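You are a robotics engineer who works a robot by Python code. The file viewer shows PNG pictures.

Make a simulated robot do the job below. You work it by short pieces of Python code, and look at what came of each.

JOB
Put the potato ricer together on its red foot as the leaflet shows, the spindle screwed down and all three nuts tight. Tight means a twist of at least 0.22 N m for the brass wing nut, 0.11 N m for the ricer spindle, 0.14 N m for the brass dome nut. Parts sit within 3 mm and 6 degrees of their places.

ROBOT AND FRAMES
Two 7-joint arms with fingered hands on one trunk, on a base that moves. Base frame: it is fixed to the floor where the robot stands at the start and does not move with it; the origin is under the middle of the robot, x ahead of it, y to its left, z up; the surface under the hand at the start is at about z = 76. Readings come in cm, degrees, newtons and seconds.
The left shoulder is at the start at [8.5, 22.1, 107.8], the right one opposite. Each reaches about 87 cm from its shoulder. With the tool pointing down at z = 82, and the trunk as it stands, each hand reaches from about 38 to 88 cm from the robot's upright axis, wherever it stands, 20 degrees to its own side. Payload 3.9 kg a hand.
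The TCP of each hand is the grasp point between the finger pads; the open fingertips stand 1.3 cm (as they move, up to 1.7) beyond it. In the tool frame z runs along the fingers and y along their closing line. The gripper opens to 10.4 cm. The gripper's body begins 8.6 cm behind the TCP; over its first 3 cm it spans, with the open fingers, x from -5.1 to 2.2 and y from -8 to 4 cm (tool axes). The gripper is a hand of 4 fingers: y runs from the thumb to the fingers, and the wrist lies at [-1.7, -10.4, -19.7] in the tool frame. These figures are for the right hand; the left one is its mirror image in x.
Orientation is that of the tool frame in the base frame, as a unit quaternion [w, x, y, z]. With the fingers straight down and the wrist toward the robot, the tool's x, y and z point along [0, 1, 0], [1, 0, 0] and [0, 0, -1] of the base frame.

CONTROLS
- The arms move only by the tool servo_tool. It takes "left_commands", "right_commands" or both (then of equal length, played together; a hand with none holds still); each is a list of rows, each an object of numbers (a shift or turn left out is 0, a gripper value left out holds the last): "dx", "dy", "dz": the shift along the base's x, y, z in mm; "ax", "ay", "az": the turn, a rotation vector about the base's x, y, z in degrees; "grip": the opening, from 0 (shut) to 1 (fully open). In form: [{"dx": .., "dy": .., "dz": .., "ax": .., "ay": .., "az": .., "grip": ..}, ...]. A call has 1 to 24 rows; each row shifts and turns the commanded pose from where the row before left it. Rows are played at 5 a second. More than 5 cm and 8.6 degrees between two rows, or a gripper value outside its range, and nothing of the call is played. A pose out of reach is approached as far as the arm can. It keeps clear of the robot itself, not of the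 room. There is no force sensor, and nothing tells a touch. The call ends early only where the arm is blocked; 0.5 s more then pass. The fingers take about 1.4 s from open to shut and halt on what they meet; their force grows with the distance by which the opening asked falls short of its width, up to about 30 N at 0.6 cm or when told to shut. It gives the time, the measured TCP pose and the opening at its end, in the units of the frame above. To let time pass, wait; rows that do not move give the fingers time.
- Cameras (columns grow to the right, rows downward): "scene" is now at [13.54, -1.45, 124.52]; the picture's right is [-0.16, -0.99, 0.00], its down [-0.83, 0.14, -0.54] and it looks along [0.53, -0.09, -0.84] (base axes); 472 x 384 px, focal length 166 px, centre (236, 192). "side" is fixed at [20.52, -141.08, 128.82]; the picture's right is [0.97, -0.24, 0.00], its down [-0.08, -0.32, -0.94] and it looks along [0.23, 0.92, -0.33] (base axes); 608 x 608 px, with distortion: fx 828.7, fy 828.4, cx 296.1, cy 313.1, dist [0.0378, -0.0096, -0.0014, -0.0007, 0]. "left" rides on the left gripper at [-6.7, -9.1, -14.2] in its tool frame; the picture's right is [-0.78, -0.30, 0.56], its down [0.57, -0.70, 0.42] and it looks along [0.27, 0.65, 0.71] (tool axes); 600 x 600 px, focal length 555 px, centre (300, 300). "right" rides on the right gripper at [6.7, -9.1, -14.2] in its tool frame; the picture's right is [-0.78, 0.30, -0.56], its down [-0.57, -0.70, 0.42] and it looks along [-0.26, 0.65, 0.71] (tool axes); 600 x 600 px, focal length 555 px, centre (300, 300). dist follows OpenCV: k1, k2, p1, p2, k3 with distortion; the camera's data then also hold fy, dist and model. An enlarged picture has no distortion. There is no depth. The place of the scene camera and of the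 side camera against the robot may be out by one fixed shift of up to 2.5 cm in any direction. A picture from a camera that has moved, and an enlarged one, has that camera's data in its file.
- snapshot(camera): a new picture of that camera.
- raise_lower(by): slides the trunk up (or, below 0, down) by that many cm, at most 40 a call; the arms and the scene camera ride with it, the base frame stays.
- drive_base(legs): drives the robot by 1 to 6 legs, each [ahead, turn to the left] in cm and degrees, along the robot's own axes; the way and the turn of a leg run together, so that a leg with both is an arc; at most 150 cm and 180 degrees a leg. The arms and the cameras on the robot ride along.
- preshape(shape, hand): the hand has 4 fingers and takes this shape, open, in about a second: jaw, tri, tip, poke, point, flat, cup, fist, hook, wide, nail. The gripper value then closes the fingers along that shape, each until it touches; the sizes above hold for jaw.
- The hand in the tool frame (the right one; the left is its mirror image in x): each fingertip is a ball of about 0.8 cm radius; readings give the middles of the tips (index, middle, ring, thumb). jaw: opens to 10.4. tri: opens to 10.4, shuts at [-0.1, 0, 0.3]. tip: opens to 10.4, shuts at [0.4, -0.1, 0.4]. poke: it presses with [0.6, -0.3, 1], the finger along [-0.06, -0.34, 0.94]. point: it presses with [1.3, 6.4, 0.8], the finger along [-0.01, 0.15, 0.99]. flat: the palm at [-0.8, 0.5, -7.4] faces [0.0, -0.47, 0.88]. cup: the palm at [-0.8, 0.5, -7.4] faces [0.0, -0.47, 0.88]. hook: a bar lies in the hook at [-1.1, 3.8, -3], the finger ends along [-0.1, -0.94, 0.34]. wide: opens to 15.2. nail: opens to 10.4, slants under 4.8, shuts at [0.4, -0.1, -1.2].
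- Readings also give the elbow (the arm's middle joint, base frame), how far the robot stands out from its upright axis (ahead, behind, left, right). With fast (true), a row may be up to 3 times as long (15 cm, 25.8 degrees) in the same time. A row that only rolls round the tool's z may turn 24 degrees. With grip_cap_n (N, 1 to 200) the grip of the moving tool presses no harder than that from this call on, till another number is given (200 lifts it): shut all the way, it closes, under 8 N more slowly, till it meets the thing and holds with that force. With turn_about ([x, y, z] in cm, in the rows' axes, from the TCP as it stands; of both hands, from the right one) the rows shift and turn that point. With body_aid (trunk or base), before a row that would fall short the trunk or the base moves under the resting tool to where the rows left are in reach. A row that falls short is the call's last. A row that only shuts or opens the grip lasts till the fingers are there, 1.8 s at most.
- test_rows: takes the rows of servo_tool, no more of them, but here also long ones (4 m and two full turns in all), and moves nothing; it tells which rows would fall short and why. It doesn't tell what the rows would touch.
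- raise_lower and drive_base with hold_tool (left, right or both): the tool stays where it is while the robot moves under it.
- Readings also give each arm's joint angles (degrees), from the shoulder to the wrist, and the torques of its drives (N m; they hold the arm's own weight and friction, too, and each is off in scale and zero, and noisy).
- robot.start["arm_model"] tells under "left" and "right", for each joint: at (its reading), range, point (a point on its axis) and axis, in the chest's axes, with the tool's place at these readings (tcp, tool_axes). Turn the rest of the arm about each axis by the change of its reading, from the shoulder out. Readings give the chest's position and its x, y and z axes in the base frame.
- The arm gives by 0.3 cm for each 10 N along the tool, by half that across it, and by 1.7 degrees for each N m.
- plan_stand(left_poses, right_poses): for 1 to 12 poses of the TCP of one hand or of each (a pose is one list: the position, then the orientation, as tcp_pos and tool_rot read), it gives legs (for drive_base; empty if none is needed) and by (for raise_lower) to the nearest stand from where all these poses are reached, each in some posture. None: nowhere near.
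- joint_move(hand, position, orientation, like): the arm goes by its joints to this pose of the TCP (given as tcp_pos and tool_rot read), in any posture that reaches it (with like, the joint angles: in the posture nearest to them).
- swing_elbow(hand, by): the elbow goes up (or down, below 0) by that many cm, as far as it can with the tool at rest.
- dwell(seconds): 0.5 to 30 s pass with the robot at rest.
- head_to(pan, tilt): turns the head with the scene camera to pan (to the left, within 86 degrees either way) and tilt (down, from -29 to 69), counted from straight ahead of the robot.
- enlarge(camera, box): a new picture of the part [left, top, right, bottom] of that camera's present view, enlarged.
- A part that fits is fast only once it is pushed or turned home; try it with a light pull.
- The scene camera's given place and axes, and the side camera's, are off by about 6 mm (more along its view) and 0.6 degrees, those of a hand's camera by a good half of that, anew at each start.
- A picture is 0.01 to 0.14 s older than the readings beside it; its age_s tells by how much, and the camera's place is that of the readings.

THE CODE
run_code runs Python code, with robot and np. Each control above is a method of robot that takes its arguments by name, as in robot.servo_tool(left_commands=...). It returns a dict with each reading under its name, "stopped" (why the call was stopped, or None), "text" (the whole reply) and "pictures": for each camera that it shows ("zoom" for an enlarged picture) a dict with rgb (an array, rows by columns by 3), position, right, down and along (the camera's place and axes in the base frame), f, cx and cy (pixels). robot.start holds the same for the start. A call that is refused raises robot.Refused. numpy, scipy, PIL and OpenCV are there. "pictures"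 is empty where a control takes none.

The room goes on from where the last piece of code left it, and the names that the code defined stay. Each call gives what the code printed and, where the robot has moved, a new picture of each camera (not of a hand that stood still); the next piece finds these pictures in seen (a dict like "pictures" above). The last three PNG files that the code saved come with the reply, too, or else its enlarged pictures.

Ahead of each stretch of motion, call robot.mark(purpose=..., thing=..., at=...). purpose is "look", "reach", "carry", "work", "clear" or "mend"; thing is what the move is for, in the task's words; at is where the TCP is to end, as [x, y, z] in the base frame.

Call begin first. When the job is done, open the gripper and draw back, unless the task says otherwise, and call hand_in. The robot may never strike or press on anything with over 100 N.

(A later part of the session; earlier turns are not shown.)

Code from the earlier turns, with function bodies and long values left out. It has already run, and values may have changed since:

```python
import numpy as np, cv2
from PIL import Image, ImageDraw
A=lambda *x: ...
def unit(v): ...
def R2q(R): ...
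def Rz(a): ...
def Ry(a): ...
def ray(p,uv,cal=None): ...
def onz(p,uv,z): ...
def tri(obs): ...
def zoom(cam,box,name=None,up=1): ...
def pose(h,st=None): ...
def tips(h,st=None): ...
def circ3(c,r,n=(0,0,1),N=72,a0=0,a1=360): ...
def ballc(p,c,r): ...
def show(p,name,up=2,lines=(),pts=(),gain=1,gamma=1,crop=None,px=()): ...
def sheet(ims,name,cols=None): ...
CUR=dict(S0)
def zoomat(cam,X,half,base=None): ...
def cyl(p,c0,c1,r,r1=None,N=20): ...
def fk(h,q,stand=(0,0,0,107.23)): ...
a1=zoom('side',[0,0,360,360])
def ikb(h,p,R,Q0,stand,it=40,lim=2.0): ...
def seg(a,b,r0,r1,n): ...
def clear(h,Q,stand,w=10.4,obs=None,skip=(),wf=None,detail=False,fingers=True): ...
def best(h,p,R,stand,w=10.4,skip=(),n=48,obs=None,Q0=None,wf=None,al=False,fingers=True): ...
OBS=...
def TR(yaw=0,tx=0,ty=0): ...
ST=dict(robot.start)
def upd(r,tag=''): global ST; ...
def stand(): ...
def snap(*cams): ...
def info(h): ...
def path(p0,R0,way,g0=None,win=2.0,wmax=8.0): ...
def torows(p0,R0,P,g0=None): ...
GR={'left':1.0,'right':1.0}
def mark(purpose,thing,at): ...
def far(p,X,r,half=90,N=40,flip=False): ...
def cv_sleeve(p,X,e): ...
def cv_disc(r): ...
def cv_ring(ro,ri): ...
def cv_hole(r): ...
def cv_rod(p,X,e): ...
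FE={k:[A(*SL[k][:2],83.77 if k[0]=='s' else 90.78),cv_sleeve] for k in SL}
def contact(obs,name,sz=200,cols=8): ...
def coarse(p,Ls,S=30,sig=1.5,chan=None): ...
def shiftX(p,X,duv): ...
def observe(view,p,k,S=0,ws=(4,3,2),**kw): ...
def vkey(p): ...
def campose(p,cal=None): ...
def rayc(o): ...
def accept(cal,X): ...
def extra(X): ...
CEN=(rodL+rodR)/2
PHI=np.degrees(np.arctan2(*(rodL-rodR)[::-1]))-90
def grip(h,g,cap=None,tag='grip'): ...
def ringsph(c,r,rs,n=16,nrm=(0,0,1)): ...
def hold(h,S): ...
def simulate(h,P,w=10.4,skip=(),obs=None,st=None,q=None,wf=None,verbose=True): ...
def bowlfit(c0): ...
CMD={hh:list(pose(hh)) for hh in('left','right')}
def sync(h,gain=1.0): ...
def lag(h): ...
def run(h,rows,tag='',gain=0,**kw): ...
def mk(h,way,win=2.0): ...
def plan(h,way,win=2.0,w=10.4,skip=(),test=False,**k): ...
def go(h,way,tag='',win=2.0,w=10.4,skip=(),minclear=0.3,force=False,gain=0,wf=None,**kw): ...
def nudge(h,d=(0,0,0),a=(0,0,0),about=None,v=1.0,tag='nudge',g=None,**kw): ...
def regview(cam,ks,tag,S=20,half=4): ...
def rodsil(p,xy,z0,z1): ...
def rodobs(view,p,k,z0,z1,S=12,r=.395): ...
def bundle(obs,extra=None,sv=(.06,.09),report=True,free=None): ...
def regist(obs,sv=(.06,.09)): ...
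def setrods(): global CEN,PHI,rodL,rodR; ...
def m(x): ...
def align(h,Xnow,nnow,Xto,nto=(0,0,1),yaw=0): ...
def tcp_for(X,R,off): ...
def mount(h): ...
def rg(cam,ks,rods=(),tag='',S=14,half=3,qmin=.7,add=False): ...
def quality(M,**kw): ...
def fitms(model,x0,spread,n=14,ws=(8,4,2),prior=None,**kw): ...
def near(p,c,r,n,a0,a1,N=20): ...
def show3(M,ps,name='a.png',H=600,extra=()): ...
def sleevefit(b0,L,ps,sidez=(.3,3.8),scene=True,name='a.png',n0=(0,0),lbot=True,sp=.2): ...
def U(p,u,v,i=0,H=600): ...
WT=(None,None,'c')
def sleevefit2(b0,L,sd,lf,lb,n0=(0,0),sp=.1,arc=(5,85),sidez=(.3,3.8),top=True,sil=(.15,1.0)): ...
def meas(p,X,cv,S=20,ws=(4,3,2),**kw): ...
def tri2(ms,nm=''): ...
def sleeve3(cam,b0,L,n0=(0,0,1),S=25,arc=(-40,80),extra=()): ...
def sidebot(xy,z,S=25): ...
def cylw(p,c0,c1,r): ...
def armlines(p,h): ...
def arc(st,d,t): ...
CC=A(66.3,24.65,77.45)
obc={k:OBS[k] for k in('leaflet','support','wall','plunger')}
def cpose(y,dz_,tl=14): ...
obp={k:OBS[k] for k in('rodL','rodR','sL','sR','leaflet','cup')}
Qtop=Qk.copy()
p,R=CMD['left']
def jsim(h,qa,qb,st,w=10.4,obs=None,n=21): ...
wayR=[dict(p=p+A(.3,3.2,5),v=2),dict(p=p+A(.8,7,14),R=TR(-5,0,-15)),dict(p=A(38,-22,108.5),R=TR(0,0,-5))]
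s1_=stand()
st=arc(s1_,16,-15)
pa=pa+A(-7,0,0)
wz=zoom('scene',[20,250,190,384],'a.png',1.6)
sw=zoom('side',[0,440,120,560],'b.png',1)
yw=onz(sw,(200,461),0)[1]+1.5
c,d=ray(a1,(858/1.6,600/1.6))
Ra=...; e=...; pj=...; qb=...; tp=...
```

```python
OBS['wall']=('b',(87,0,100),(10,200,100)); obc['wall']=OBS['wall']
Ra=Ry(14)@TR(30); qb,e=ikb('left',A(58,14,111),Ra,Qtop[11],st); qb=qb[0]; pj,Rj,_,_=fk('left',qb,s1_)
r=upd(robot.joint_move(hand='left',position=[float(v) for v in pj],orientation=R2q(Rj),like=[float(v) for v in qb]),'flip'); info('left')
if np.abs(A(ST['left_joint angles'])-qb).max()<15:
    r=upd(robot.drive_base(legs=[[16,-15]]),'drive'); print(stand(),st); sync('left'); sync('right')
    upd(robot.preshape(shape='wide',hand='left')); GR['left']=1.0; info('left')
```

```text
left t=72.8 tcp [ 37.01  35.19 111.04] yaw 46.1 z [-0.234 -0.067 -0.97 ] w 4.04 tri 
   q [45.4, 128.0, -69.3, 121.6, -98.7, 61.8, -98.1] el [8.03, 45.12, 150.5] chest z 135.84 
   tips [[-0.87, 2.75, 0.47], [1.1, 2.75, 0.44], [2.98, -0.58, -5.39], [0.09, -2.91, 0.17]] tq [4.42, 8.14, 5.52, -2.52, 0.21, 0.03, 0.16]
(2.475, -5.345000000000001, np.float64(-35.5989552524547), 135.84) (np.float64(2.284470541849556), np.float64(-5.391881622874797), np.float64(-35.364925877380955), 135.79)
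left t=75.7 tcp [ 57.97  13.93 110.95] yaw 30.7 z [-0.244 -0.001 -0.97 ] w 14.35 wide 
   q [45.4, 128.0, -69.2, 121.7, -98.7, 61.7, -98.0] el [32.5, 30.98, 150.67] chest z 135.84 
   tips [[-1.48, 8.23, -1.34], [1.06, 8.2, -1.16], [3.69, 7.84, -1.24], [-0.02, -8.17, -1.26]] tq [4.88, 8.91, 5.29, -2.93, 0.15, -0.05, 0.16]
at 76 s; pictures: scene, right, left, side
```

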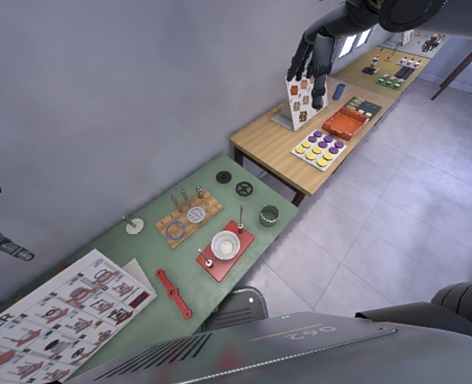

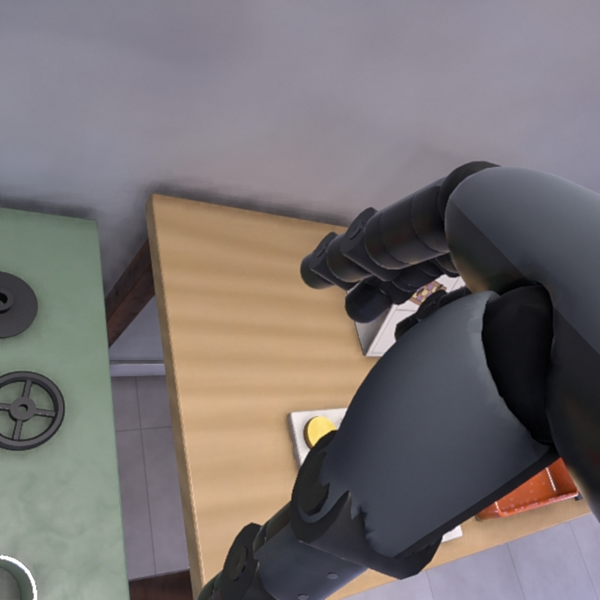

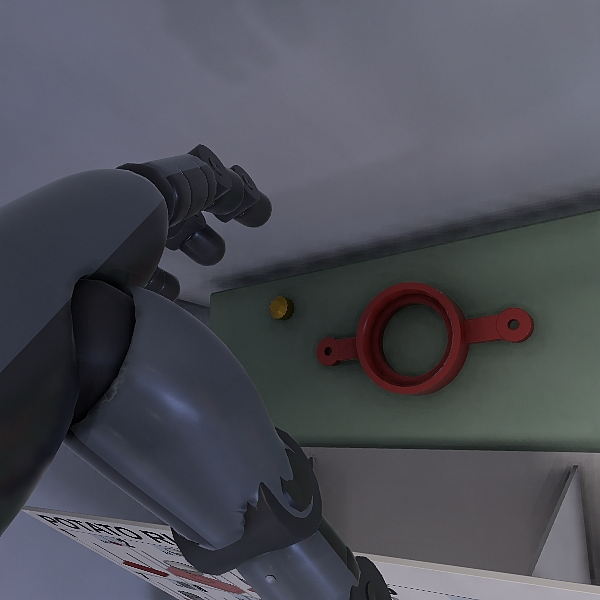

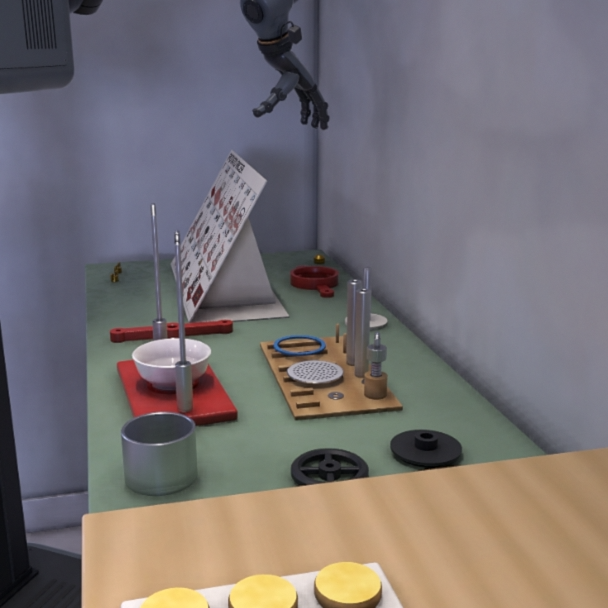

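```python
snap('scene','left','right')
FE['earB']=[A(65.95,34.1,77.0),cv_hole(1.47)]
oE=observe('l11',zoomat('left',FE['ear'][0],3),'ear',S=25); regist([oE])
oB=observe('l11',zoomat('left',FE['earB'][0],3),'earB',S=40)
eA=onz(oE['p'],oE['uv'],77.02); eB=onz(oB['p'],oB['uv'],77.02); print(eA,eB,np.linalg.norm(eA-eB),oE['q'],oB['q'])
cz=zoomat('left',(eA+eB)/2+A(0,0,1.4),6.5); sz=zoomat('side',(eA+eB)/2+A(0,0,1),6.5)
def m(x): return [(cz,far(cz,A(*x[:3]),x[3],80,50)),(sz,far(sz,A(*x[:3]),x[3],60,30))]+[(sz,L) for L in cyl(sz,[x[0],x[1],76.5],[x[0],x[1],78.2],x[3])]+[(sz,near(sz,A(*x[:3]),x[3],(0,0,1),-60,60))]
xc=fitms(m,[*((eA+eB)/2)[:2],78.45,5.28],[.1,.1,.05,.03],n=6)
dz=zoomat('left',[72.06,40.75,77.3],2.5); ds=zoomat('side',[72.06,40.75,77],2)
show3(m(xc)+oB['M'],[cz,sz,dz],extra=[circ3([72.06,40.75,77.25],1.3),circ3([72.06,40.75,77.9],.6)])
CC=A(xc[0],xc[1],77.45); CYAW=np.degrees(np.arctan2(*(eB-eA)[1::-1]))-90; print(CC,CYAW,PHI)
```

```text
view left [-0.066 -0.008  0.025  0.018 -0.142 -0.001] worst 0.5 sigma
[66.586 15.195 77.02 ] [66.108 34.246 77.02 ] 19.056986289879365 0.5 0.55
  fit [66.39  24.815 78.349  5.254] q ['0.65', '0.65', '0.65', '0.65']
[66.39  24.815 77.45 ] 1.4354054344682652 4.779863314694808
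at 76 s; pictures: a.png
```

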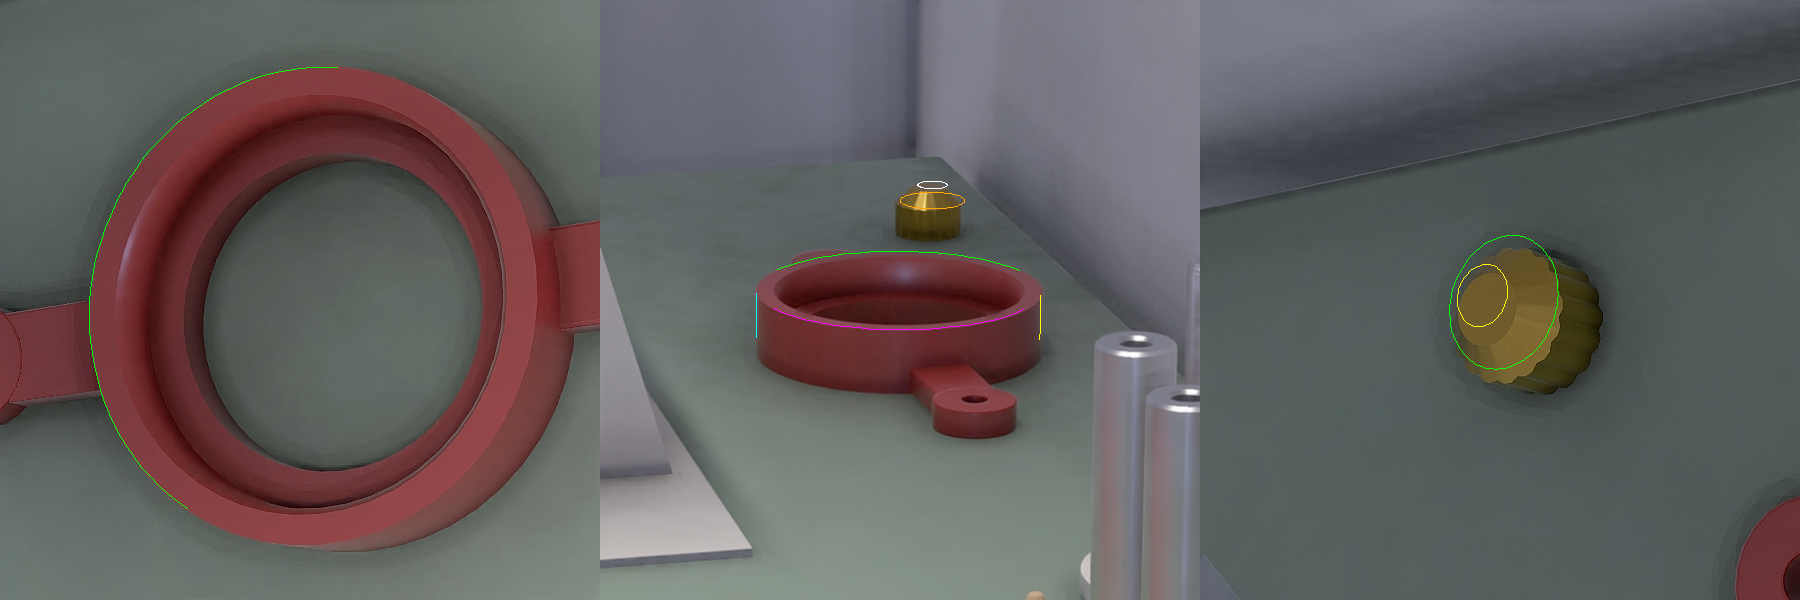

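```python
DOME=tri([(dz,(283,303)),(sz,U(sz,927,188,1))]); print('dome top',DOME); DOME=DOME[0]
CC=A(66.37,24.77,77.45); OBS['carrier']=('c',*CC[:2],76,78.4,5.27); OBS['dome']=('c',*DOME[:2],76,77.9,1.3)
way=[dict(p=cpose(29,28)[0],R=cpose(29,28)[1],g=.85),dict(p=cpose(29,12)[0],v=3,g=.82),dict(p=cpose(29,4)[0],v=2)]
go('left',way,'to carrier',w=12.5,gain=.5); info('left')
snap('scene','left')
rows,o=plan('left',[dict(p=cpose(29,0)[0],R=cpose(29,0)[1],w=3.5)],win=1,w=12.4,skip=('carrier','table')); print(o[1].round(1),o[2])
q=zoomat('side',[58,22,92],18); show(q,'a.png',1.3,gamma=.7)
```

```text
dome top (array([71.896, 40.844, 77.788]), [0.06257840374367901, 0.06257840374367644])
sim: rows 15 min clear 1.2 carrier at row 15.0 end clear 1.2 carrier min margin 19 max err 0.01 q end [  31.   83.  -87.   66. -108.   30. -103.] 
  [to carrier] lag [-0.1  -0.08 -0.12] [ 0.16 -0.11 -0.16] w 12.52
left t=79.3 tcp [66.56 24.17 81.33] yaw 29.6 z [-0.24   0.003 -0.971] w 12.52 wide 
   q [31.0, 83.3, -87.0, 66.4, -107.8, 29.6, -102.6] el [44.1, 26.12, 131.78] chest z 135.73 
   tips [[-1.32, 6.94, -0.26], [1.13, 6.98, -0.22], [3.55, 6.99, -0.56], [0.03, -7.04, -0.34]] tq [7.29, 13.71, 2.92, -2.89, 0.1, -0.13, 0.19]
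sim: rows 5 min clear 2.1 leaflet at row 5.0 end clear 2.1 leaflet min margin 13 max err 0.00 q end [  25.   78.  -82.   71. -151.   31.  -60.] 
[2.8 2.9 3.  3.  2.8 2.5 2.3 2.2 2.1 2.1] ['wall', 'wall', 'wall', 'wall', 'leaflet', 'leaflet', 'leaflet', 'leaflet', 'leaflet', 'leaflet']
at 79 s; pictures: scene, left, side, a.png
```

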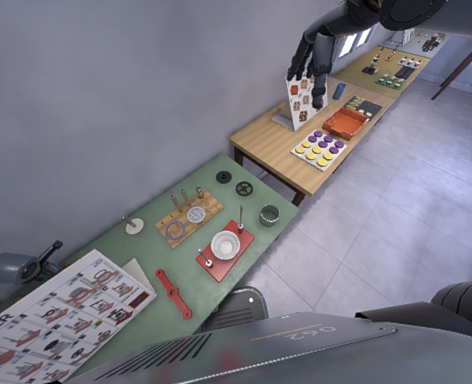

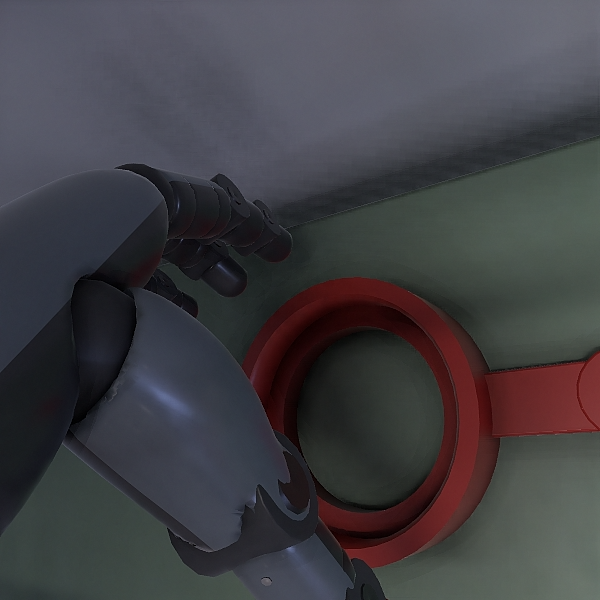

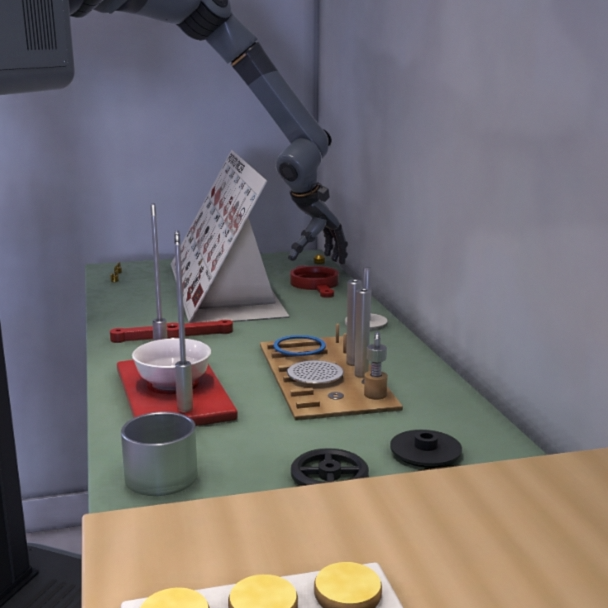

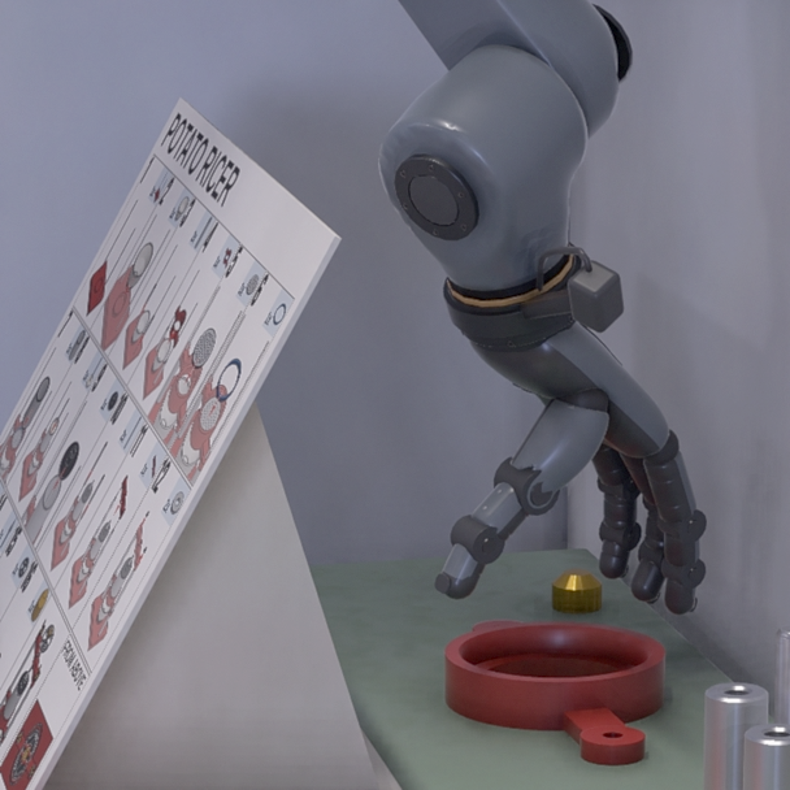

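```python
pg,Rg=cpose(29,0); pg=pg+A(0,0,.3)
go('left',[dict(p=pg,R=Rg,w=3.5)],'down',win=1,w=12.4,skip=('carrier','table'))
grip('left',0.0,16); info('left')
snap('left'); q=zoomat('side',CC+A(0,0,2),8); show(q,'a.png',1,[ballc(q,t,.75) for t in tips('left')]+[circ3([*CC[:2],78.38],5.26)],gamma=.7)
print(tips('left')-CC, np.linalg.norm((tips('left')-CC)[:,:2],axis=1))
```

```text
sim: rows 5 min clear 1.9 leaflet at row 5.0 end clear 1.9 leaflet min margin 13 max err 0.00 q end [  25.   78.  -82.   71. -151.   31.  -60.] 
  [down] lag [-0.05  0.16  0.02] [-0.45  0.13 -0.02] w 12.52
  [grip] lag [-0.06  0.12  0.22] [-0.45  0.13  0.07] w 9.77
left t=82.7 tcp [66.6  24.37 77.97] yaw 29.1 z [-0.002 -0.008 -1.   ] w 9.77 wide 
   q [25.0, 78.9, -81.7, 71.0, -149.5, 30.4, -60.6] el [43.09, 25.89, 128.82] chest z 135.74 
   tips [[-1.23, 5.62, 0.31], [1.07, 5.77, 0.47], [3.4, 5.19, 0.05], [-0.05, -6.0, 0.06]] tq [5.7, 12.29, 1.51, -1.63, 0.1, 0.18, -0.03]
[[ 5.739  1.253  0.184]
 [ 4.752  3.335  0.01 ]
 [ 3.114  5.093  0.42 ]
 [-4.99  -3.36   0.496]] [5.874 5.805 5.969 6.015]
at 83 s; pictures: scene, left, side, a.png
```

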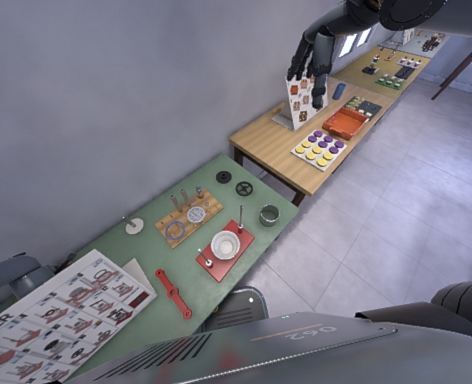

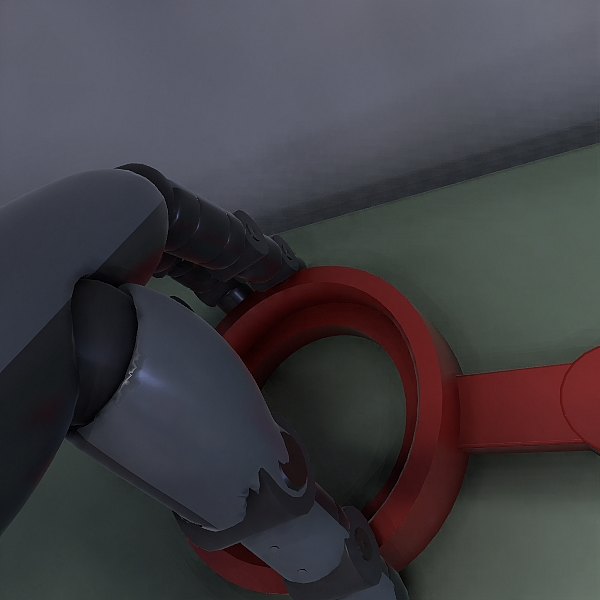

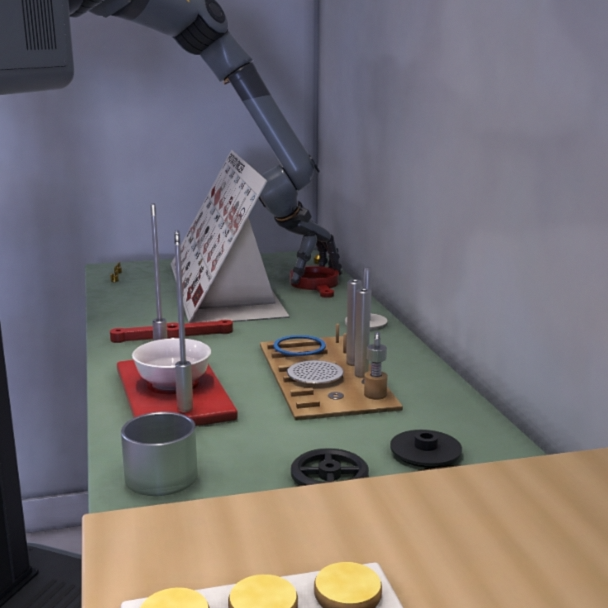

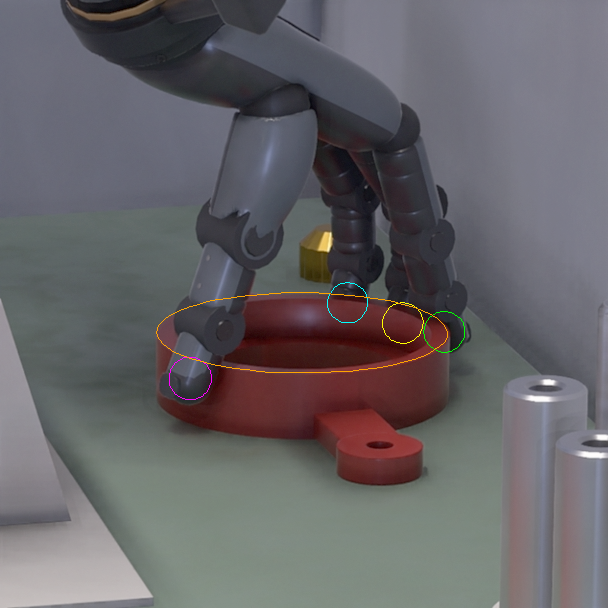

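```python
OBS.pop('carrier'); ea=A(*(eB-eA)[:2],0); ea=unit(ea); c0=A(*CC[:2],77.2)
hold('left',np.vstack([ringsph(c0,4.3,1.3,20),seg(c0+ea*6-A(0,0,.6),c0+ea*9.6-A(0,0,.6),1.1,1.5,3),seg(c0-ea*6-A(0,0,.6),c0-ea*9.6-A(0,0,.6),1.1,1.5,3)]))
pg,Rg=CMD['left']; pg=pg.copy()
Rt=Ry(14)@Rg
wayL=[dict(p=pg+A(0,0,.7),v=.7),dict(p=pg+A(0,0,4.2),R=Rt,w=4),dict(p=pg+A(0,0,24),v=3.5),dict(p=pg+A(-2,-6,31),R=Ry(5)@Rg),dict(p=A(50,-12,109),R=Rz(3)@Rg)]
rows,o=plan('left',wayL,w=10.6,test=True,skip=('table',)); q1=o[0][-1]
pe,Re=align('left',A(*CC[:2],76),(0,0,1),[*CEN,104.1],yaw=PHI-CYAW); print(pe)
for back,dzt in((0,0),(0,6),(0,11),(8,0),(8,6),(8,11),(14,3)):
    st2=arc(stand(),-back,0); st2=st2[:3]+(st2[3]+dzt,); pa,Ra,_,_=fk('left',q1,st2)
    P=path(pa,Ra,[dict(p=pe+A(0,0,3),R=Re),dict(p=pe),dict(p=pe-A(0,0,19.2),v=2)]); print(back,dzt,end=' ')
    o=simulate('left',P,12,obs=obp,st=st2,q=q1); k=int(np.argmin([np.linalg.norm(x[0]-pe) for x in P])); print('     at top',o[0][k].round())
```

```text
sim: rows 23 min clear 1.7 leaflet at row 2.0 end clear 10.4 leaflet min margin 5 max err 0.01 q end [  60.   71.  -65.  125. -124.  110.  -49.]  held: table -1.0@1.0, leaflet 3.5@20.5, wall 4.9@0.5
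test: every row is in reach
[ 30.89  -27.545 105.85 ]
0 0 sim: rows 19 min clear 2.9 rodR at row 18.5 end clear 2.9 rodR min margin 0 max err 0.01 q end [  69.    9. -101.   79. -122.   97.  -18.]  held: rodL -1.8@9.0, rodR -1.7@9.0, sR -1.2@19.0
     at top [  84.   22.  -86.  102. -107.  114.  -16.]
0 6 sim: rows 19 min clear 2.9 rodR at row 18.0 end clear 2.9 rodR min margin 0 max err 0.01 q end [  59.    5. -100.   68. -132.   94.  -22.]  held: rodL -1.8@9.0, rodR -1.7@9.0, sR -1.2@19.0
     at top [  75.   19.  -86.   99. -117.  113.  -18.]
0 11 sim: rows 20 min clear 2.9 rodR at row 20.0 end clear 2.9 rodR min margin 0 max err 0.01 q end [  51.    0.  -98.   57. -140.   90.  -27.]  held: rodL -1.8@10.0, rodR -1.7@10.0, sR -1.2@20.0
     at top [  66.   16.  -87.   93. -127.  112.  -21.]
8 0 sim: rows 19 min clear 2.9 rodR at row 18.5 end clear 2.9 rodR min margin 0 max err 0.01 q end [  66.    9.  -94.   67. -128.   95.  -32.]  held: rodL -1.8@9.0, rodR -1.7@9.0, sR -1.2@19.0
     at top [  81.   23.  -81.   91. -115.  113.  -31.]
8 6 sim: rows 19 min clear 2.9 rodR at row 19.0 end clear 2.9 rodR min margin 0 max err 0.01 q end [  57.    3.  -91.   55. -138.   91.  -36.]  held: rodL -1.8@9.0, rodR -1.7@9.0, sR -1.2@19.0
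     at top [  72.   20.  -80.   87. -125.  112.  -33.]
8 11 sim: rows 19 min clear 2.9 rodR at row 19.0 end clear 2.9 rodR min margin 0 max err 0.01 q end [  50.   -4.  -87.   40. -147.   85.  -41.]  held: rodL -1.8@9.5, rodR -1.7@9.0, sR -1.2@19.0
     at top [  63.   15.  -80.   80. -135.  109.  -35.]
14 3 sim: rows 19 min clear 2.9 rodR at row 19.0 end clear 2.9 rodR min margin 0 max err 0.01 q end [  61.    3.  -85.   48. -139.   90.  -45.]  held: rodL -1.8@9.0, rodR -1.7@9.0, sR -1.2@19.0
     at top [  75.   20.  -76.   79. -126.  112.  -43.]
at 83 s; pictures: scene, side
```

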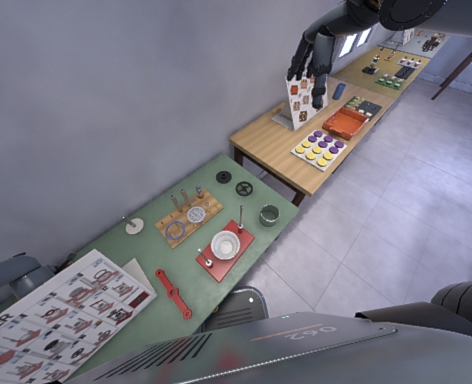

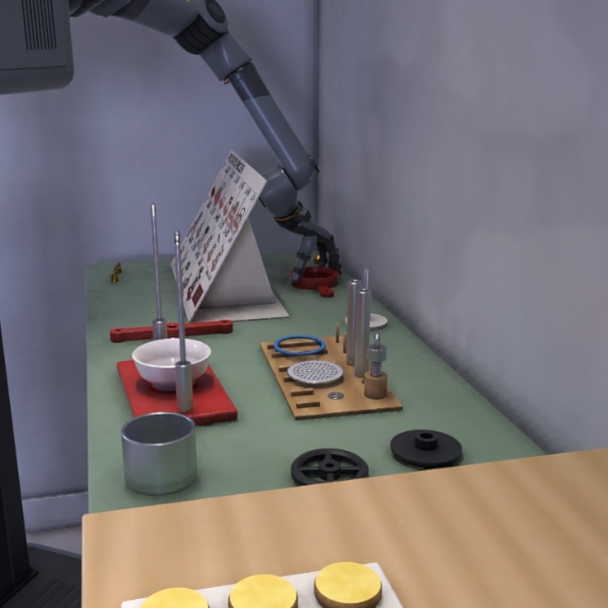

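```python
wayL=[dict(p=pg+A(0,0,.7),v=.7),dict(p=pg+A(0,0,4.2),R=Rt,w=4),dict(p=pg+A(0,-2,16),v=3.5),dict(p=A(64,-12,97),R=Ry(7)@Rg),dict(p=A(47,-25,97.5),R=Re)]
rows,o=plan('left',wayL,w=10.6,test=True,skip=('table',)); q1=o[0][-1]; print(o[1].round(1))
for back,dzt in((0,10),(0,12),(6,10)):
    st2=arc(stand(),-back,0); st2=st2[:3]+(st2[3]+dzt,); pa,Ra,_,_=fk('left',q1,st2)
    P=path(pa,Ra,[dict(p=pe+A(0,0,1.5),R=Re),dict(p=pe),dict(p=pe-A(0,0,19.2),v=2)]); print(back,dzt,end=' ')
    o=simulate('left',P,12,obs=obp,st=st2,q=q1); k=int(np.argmin([np.linalg.norm(x[0]-pe) for x in P])); print('     at top',o[0][k].round())
    Q=np.array([o[0][k]]); r=best('left',pe,Re,st2,11,n=80,obs=obp,al=True)
    print([ (q.round().tolist(),int(m)) for q,c,kk,m in sorted(zip(*r),key=lambda t:-t[3]) if q[5]>0][:2])
```

```text
sim: rows 24 min clear 1.7 leaflet at row 2.0 end clear 7.9 l1 min margin 9 max err 0.01 q end [  64.   38.  -78.   96. -133.  106.  -42.]  held: table -1.0@1.0, l1 3.3@18.5, l2 4.0@19.5
test: every row is in reach
[1.9 1.8 1.8 1.7 1.8 2.  2.4 2.9 3.4 3.3 3.2 3.2 3.2 3.1 3.1 3.1 3.2 3.2 3.4 3.5 3.7 3.8 4.  4.2 4.4 4.5 4.7 4.9 5.1 5.2 5.4 5.6 5.9 6.1 6.9 7.8 8.6 8.5 8.9
 8.4 7.3 6.6 6.3 6.5 6.8 7.4 7.6 7.9]
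0 10 sim: rows 17 min clear 2.9 rodR at row 17.0 end clear 2.9 rodR min margin 0 max err 0.00 q end [  50.    2.  -95.   60. -143.   92.  -27.]  held: rodL -1.8@7.0, rodR -1.7@7.0, sR -1.2@17.0
     at top [  64.   17.  -85.   94. -130.  114.  -22.]
[([108.0, 3.0, -121.0, 91.0, -82.0, 75.0, -11.0], 26), ([91.0, 11.0, -108.0, 91.0, -100.0, 91.0, -12.0], 23)]
0 12 sim: rows 17 min clear 2.9 rodR at row 17.0 end clear 2.9 rodR min margin 0 max err 0.00 q end [  46.   -0.  -93.   55. -147.   90.  -30.]  held: rodL -1.8@7.0, rodR -1.7@7.0, sR -1.2@17.0
     at top [  60.   16.  -84.   92. -134.  114.  -24.]
[([96.0, 7.0, -115.0, 88.0, -94.0, 84.0, -11.0], 29), ([93.0, 8.0, -112.0, 88.0, -97.0, 87.0, -11.0], 28)]
6 10 sim: rows 16 min clear 2.9 rodR at row 16.0 end clear 2.9 rodR min margin 2 max err 0.00 q end [  50.   -0.  -88.   49. -147.   89.  -37.]  held: rodL -1.8@6.0, rodR -1.7@6.0, sR -1.2@16.0
     at top [  63.   17.  -79.   86. -134.  112.  -33.]
[([96.0, 10.0, -113.0, 82.0, -94.0, 84.0, -21.0], 30), ([104.0, 7.0, -121.0, 82.0, -85.0, 77.0, -21.0], 26)]
at 83 s; pictures: scene, side
```

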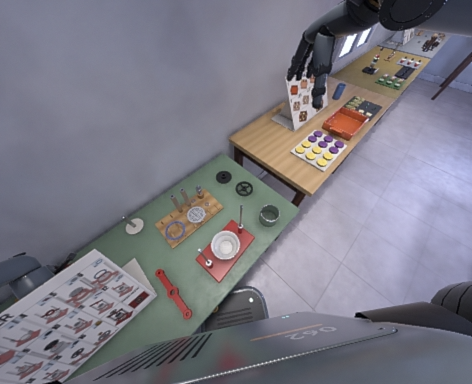

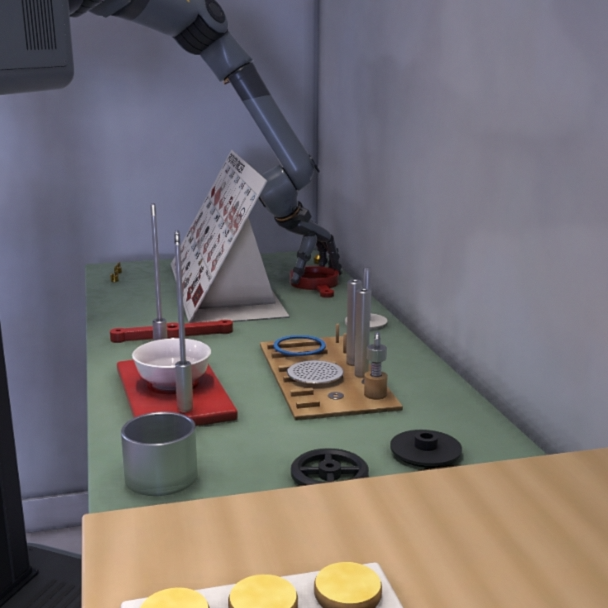

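```python
mark('carry','carrier ring',[pe[0],pe[1],86.7])
go('left',wayL[:2],'lift',win=1,w=10.6,skip=('table',)); info('left')
snap('left'); p,R=pose('left'); cin=(A(*CC[:2],78.38)-pg)@Rg; c1=p+R@cin; n1=R@Rg.T@A(0,0,1)
q=zoomat('side',c1,8); show3([],[q,CUR['left']],extra=[circ3(c1,5.26,n1)])
```

```text
sim: rows 6 min clear 1.7 leaflet at row 2.0 end clear 3.1 wall min margin 14 max err 0.00 q end [  32.   84.  -88.   68. -107.   30. -102.]  held: table -0.9@1.0, wall 4.9@0.5, dome 5.8@0.5
  [lift] lag [0.01 0.11 0.03] [-0.36 -0.17  0.27] w 6.52
left t=84.5 tcp [66.67 24.36 81.98] yaw 29.9 z [-0.239 -0.007 -0.971] w 6.52 wide 
   q [34.4, 84.7, -91.4, 67.6, -105.7, 28.9, -102.5] el [44.3, 25.65, 132.4] chest z 135.62 
   tips [[-1.17, 4.18, 0.45], [1.11, 3.66, 0.39], [3.35, 3.74, -0.02], [0.0, -4.26, 0.29]] tq [7.19, 13.72, 3.15, -2.99, 0.12, -0.06, 0.19]
at 85 s; pictures: scene, left, side, a.png
```

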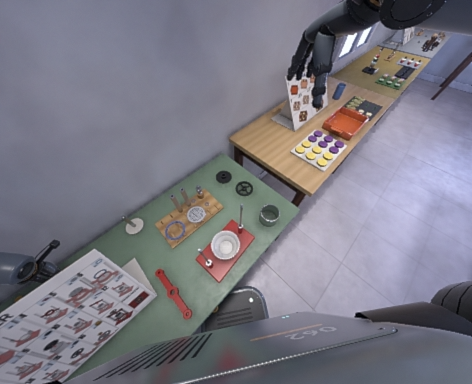

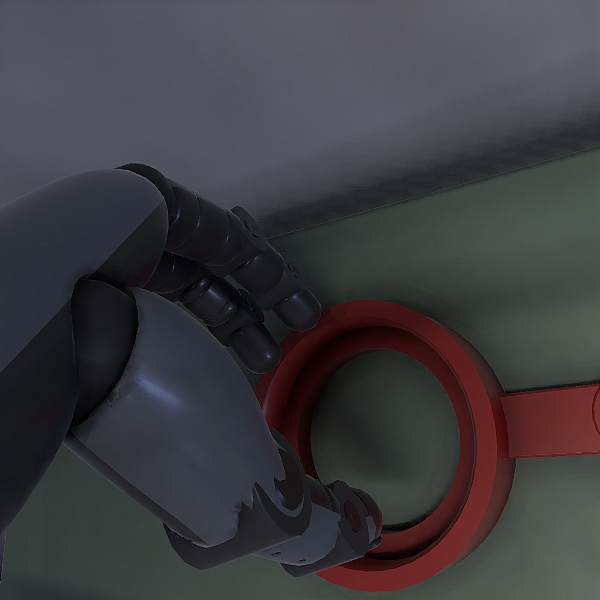

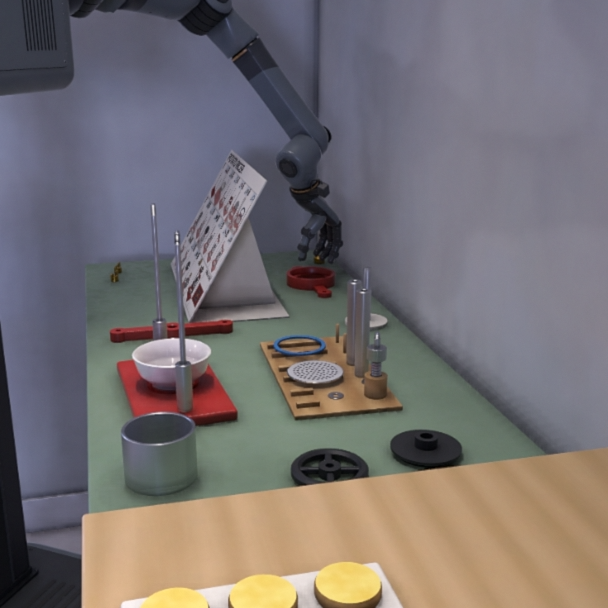

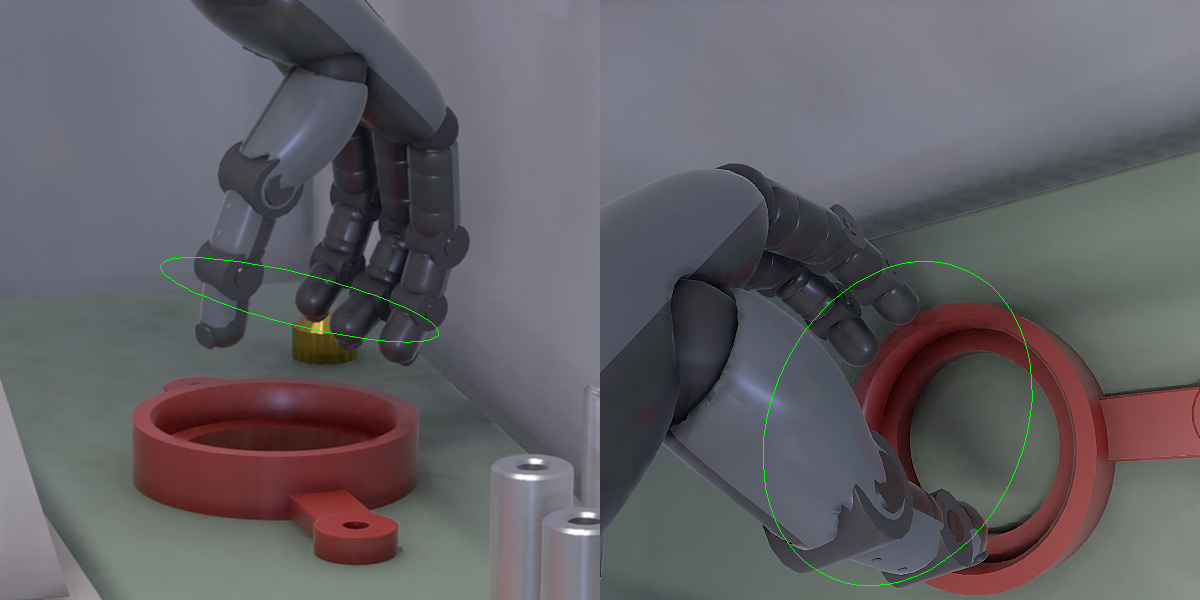

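```python
hold('left',None); snap('left'); info('left')
cz=CUR['left']; sz=zoomat('side',[65.5,24.6,77.5],6.5)
c1=onz(cz,(385,440),78.38)
def m(x): return [(cz,circ3(A(x[0],x[1],78.36),5.255,N=40,a0=-50,a1=20)),(cz,circ3(A(x[0],x[1],76.0),3.6,N=40,a0=-30,a1=90)),(sz,far(sz,A(x[0],x[1],78.36),5.255,60,30))]+[(sz,L) for L in cyl(sz,[x[0],x[1],76.5],[x[0],x[1],78.2],5.255)]+[(sz,near(sz,A(x[0],x[1],78.36),5.255,(0,0,1),-60,60))]
xc=fitms(m,[65.45,24.6],[.25,.25],n=10)
oe=meas(zoomat('side',[65.8,15.1,77],3),[65.8,15.1,77.0],cv_hole(1.47),S=30); e1=onz(oe['p'],oe['uv'],77.0); print(e1,oe['q'])
show3(m(xc),[cz,sz]); 
c,d=ray(oe['p'],oe['uv']); ts=np.linspace(150,185,3000); Ps=c+ts[:,None]*d; e2=Ps[np.argmin(np.abs(np.linalg.norm(Ps[:,:2]-xc,axis=1)-9.5)+(Ps[:,1]>24))]; print(e2)
CYAW=np.degrees(np.arctan2(*(xc-e2[:2])[::-1]))-90; CC=A(*xc,77.25); print(CYAW)
OBS['carrier']=('c',*CC[:2],76,78.4,5.27)
for y in(29,33,37):
    pg,Rg=cpose(y,0); print(y,end=' '); rows,o=plan('left',[dict(p=cpose(y,4)[0],R=cpose(y,4)[1],T=3),dict(p=pg,R=Rg,w=3.5)],win=1,w=12.4,skip=('carrier','table'))
```

```text
left t=84.5 tcp [66.67 24.36 81.98] yaw 29.9 z [-0.239 -0.007 -0.971] w 6.52 wide 
   q [34.4, 84.7, -91.4, 67.6, -105.7, 28.9, -102.5] el [44.3, 25.65, 132.4] chest z 135.62 
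   tips [[-1.17, 4.18, 0.45], [1.11, 3.66, 0.39], [3.35, 3.74, -0.02], [0.0, -4.26, 0.29]] tq [7.19, 13.72, 3.15, -2.99, 0.12, -0.06, 0.19]
  fit [65.511 24.545] q ['0.44', '0.44', '0.44', '0.38']
[65.95 14.93 77.  ] 0.75
[65.987 15.061 76.958]
2.871810658855267
29 sim: rows 8 min clear 1.4 leaflet at row 8.0 end clear 1.4 leaflet min margin 11 max err 0.00 q end [  27.   78.  -86.   73. -153.   32.  -55.] 
33 sim: rows 8 min clear 1.7 leaflet at row 8.0 end clear 1.7 leaflet min margin 15 max err 0.00 q end [  29.   78.  -88.   72. -149.   34.  -54.] 
37 sim: rows 8 min clear 2.0 leaflet at row 8.0 end clear 2.0 leaflet min margin 18 max err 0.01 q end [  31.   77.  -90.   71. -146.   36.  -53.]
at 87 s; pictures: a.png
```

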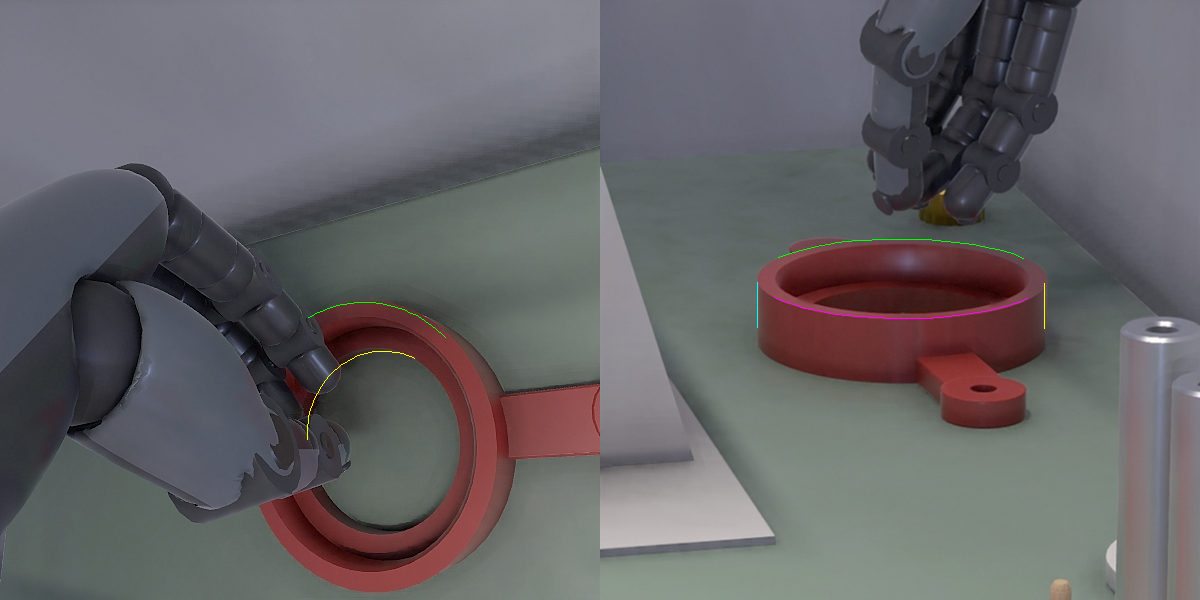

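```python
pg,Rg=cpose(35,0); mark('mend','carrier ring',pg)
run('left',[dict(grip=.82)],'open')
go('left',[dict(p=cpose(35,3.6)[0],R=cpose(35,4)[1],T=2),dict(p=pg,R=Rg,w=3.5)],'down',win=1,w=12.4,skip=('carrier','table'),gain=.5)
print(tips('left')-CC)
grip('left',0.0,30); info('left')
snap('left'); q=zoomat('side',CC+A(0,0,2),7); show(q,'a.png',1.3,[ballc(q,t,.75) for t in tips('left')]+[circ3([*CC[:2],78.38],5.26)],gamma=.7)
print(tips('left')-A(*CC[:2],0), np.linalg.norm((tips('left')-CC)[:,:2],axis=1))
```

```text
[open] lag [-0.06  0.09  0.06] [-0.36 -0.17  0.27] w 12.32
sim: rows 7 min clear 1.8 leaflet at row 7.0 end clear 1.8 leaflet min margin 17 max err 0.01 q end [  30.   77.  -89.   71. -147.   35.  -54.] 
  [down] lag [-0.22  0.07  0.15] [-0.31  0.16  0.08] w 12.32
[[ 6.503  2.459  0.447]
 [ 5.282  4.545  0.349]
 [ 3.751  6.502  0.673]
 [-5.483 -4.345  0.576]]
  [grip] lag [-0.1  -0.1   0.11] [-0.05  0.03  0.04] w 9.0
left t=92.2 tcp [65.64 23.99 77.44] yaw 35.1 z [-0.002 -0.004 -1.   ] w 9.0 wide 
   q [29.9, 77.7, -88.6, 71.7, -147.0, 34.3, -54.0] el [44.47, 24.99, 129.12] chest z 135.65 
   tips [[-1.2, 5.63, 0.26], [1.08, 5.57, 0.44], [3.4, 5.05, 0.06], [0.11, -5.77, 0.08]] tq [6.08, 12.17, 2.18, -2.56, -0.19, 0.39, 0.1]
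[[ 5.426  1.698 77.162]
 [ 4.066  3.529 76.978]
 [ 2.308  5.13  77.356]
 [-4.656 -3.781 77.38 ]] [5.685 5.384 5.625 5.998]
at 92 s; pictures: scene, left, side, a.png
```

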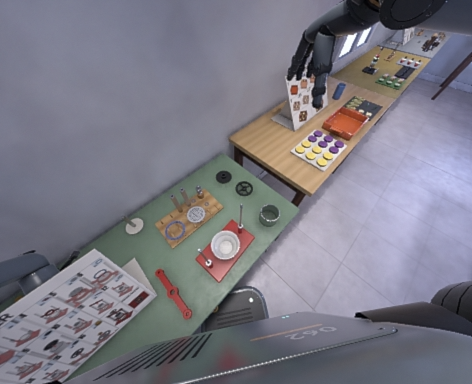

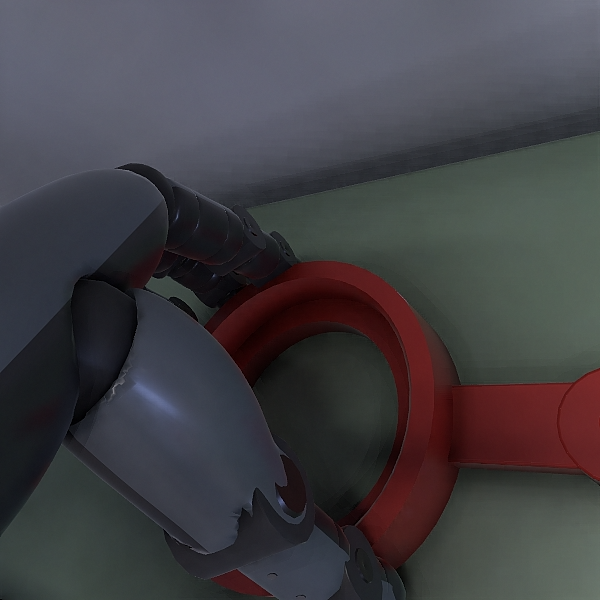

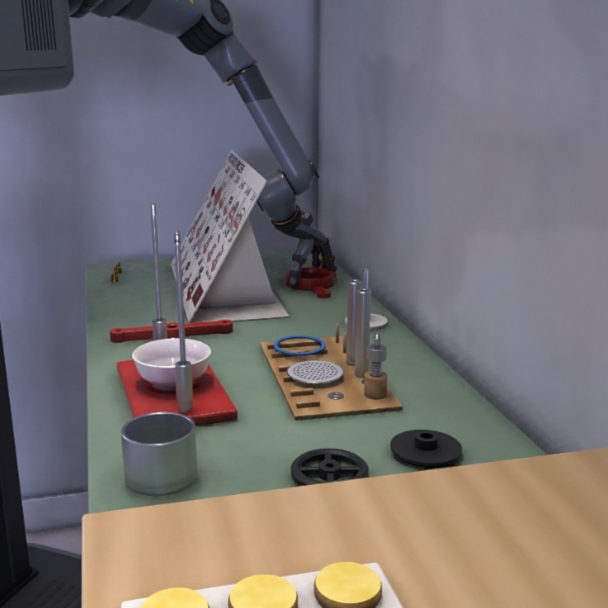

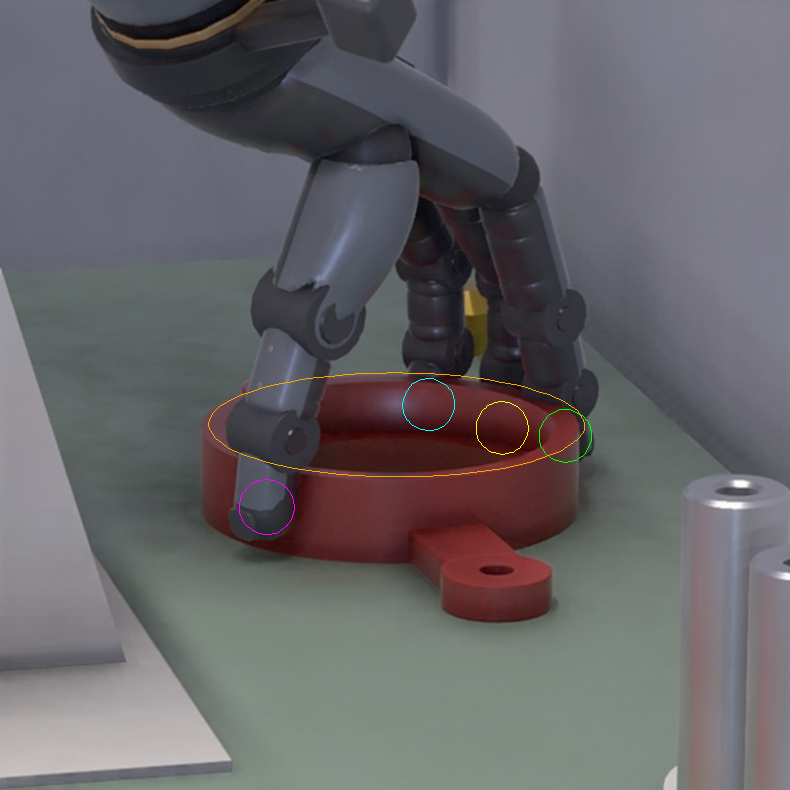

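```python
def ringside(c,n=(0,0,1),S=25,r=5.255,hh=2.36):
    sz=zoomat('side',c-A(0,0,1),7); n=unit(n)
    def m(x):
        nn=unit(n+A(x[3],x[4],0)); cc=A(x[0],x[1],x[2])
        return [(sz,near(sz,cc,r,nn,-15,60)),(sz,near(sz,cc-nn*hh,r,nn,-70,-40,10)),(sz,near(sz,cc-nn*hh,r,nn,-15,5,8)),(sz,near(sz,cc-nn*hh,r,nn,40,70,10)),(sz,far(sz,cc,r,12,8))]+[(sz,L) for L in cyl(sz,cc-nn*2.1,cc-nn*.2,r,N=10)]
    x=fitms(m,[*c,0,0],[.15,0,.15,.02,.02],n=10,prior=[1,.05,1,.2,.2]); return x,m(x),sz
CC=A(65.32,24.5,77.25); pg,Rg=[v.copy() for v in CMD['left']]; mark('carry','carrier ring',[30.9,-27.5,86.3])
L0=CUR['left']
go('left',[dict(p=pg+A(0,0,1.0),v=.4)],'lift',win=1,w=10.6,skip=('table','carrier')); info('left')
x,M,sz=ringside(A(*CC[:2],79.3)); snap('left')
def diffim(a,b):
    g=lambda p:np.asarray(p['rgb']).astype(float).mean(2); ga,gb=g(a),g(b); im=np.stack([ga,gb,gb],-1); return Image.fromarray((255*(im/255)**.6).astype(np.uint8))
sheet([show(sz,None,1,[m_[1] for m_ in M],gamma=.7),diffim(L0,CUR['left'])],'a.png')
```

```text
sim: rows 4 min clear 1.2 leaflet at row 4.0 end clear 1.2 leaflet min margin 17 max err 0.00 q end [  30.   79.  -89.   74. -147.   35.  -54.] 
  [lift] lag [-0.04  0.   -0.44] [ 0.05 -0.03  0.04] w 9.26
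left t=93.5 tcp [65.7  24.09 77.89] yaw 35.1 z [-0.001 -0.002 -1.   ] w 9.26 wide 
   q [30.1, 78.9, -88.4, 73.3, -147.2, 35.1, -54.0] el [44.1, 25.07, 129.6] chest z 135.6 
   tips [[-1.2, 5.63, 0.26], [1.11, 5.64, 0.39], [3.37, 4.94, 0.0], [-0.15, -5.89, 0.14]] tq [9.1, 14.65, 3.34, -2.83, -0.42, 0.76, 0.27]
  fit [65.494 24.479 78.821 -0.016  0.15 ] q ['0.26', '0.26', '0.20', '0.20']
at 93 s; pictures: scene, left, side, a.png
```

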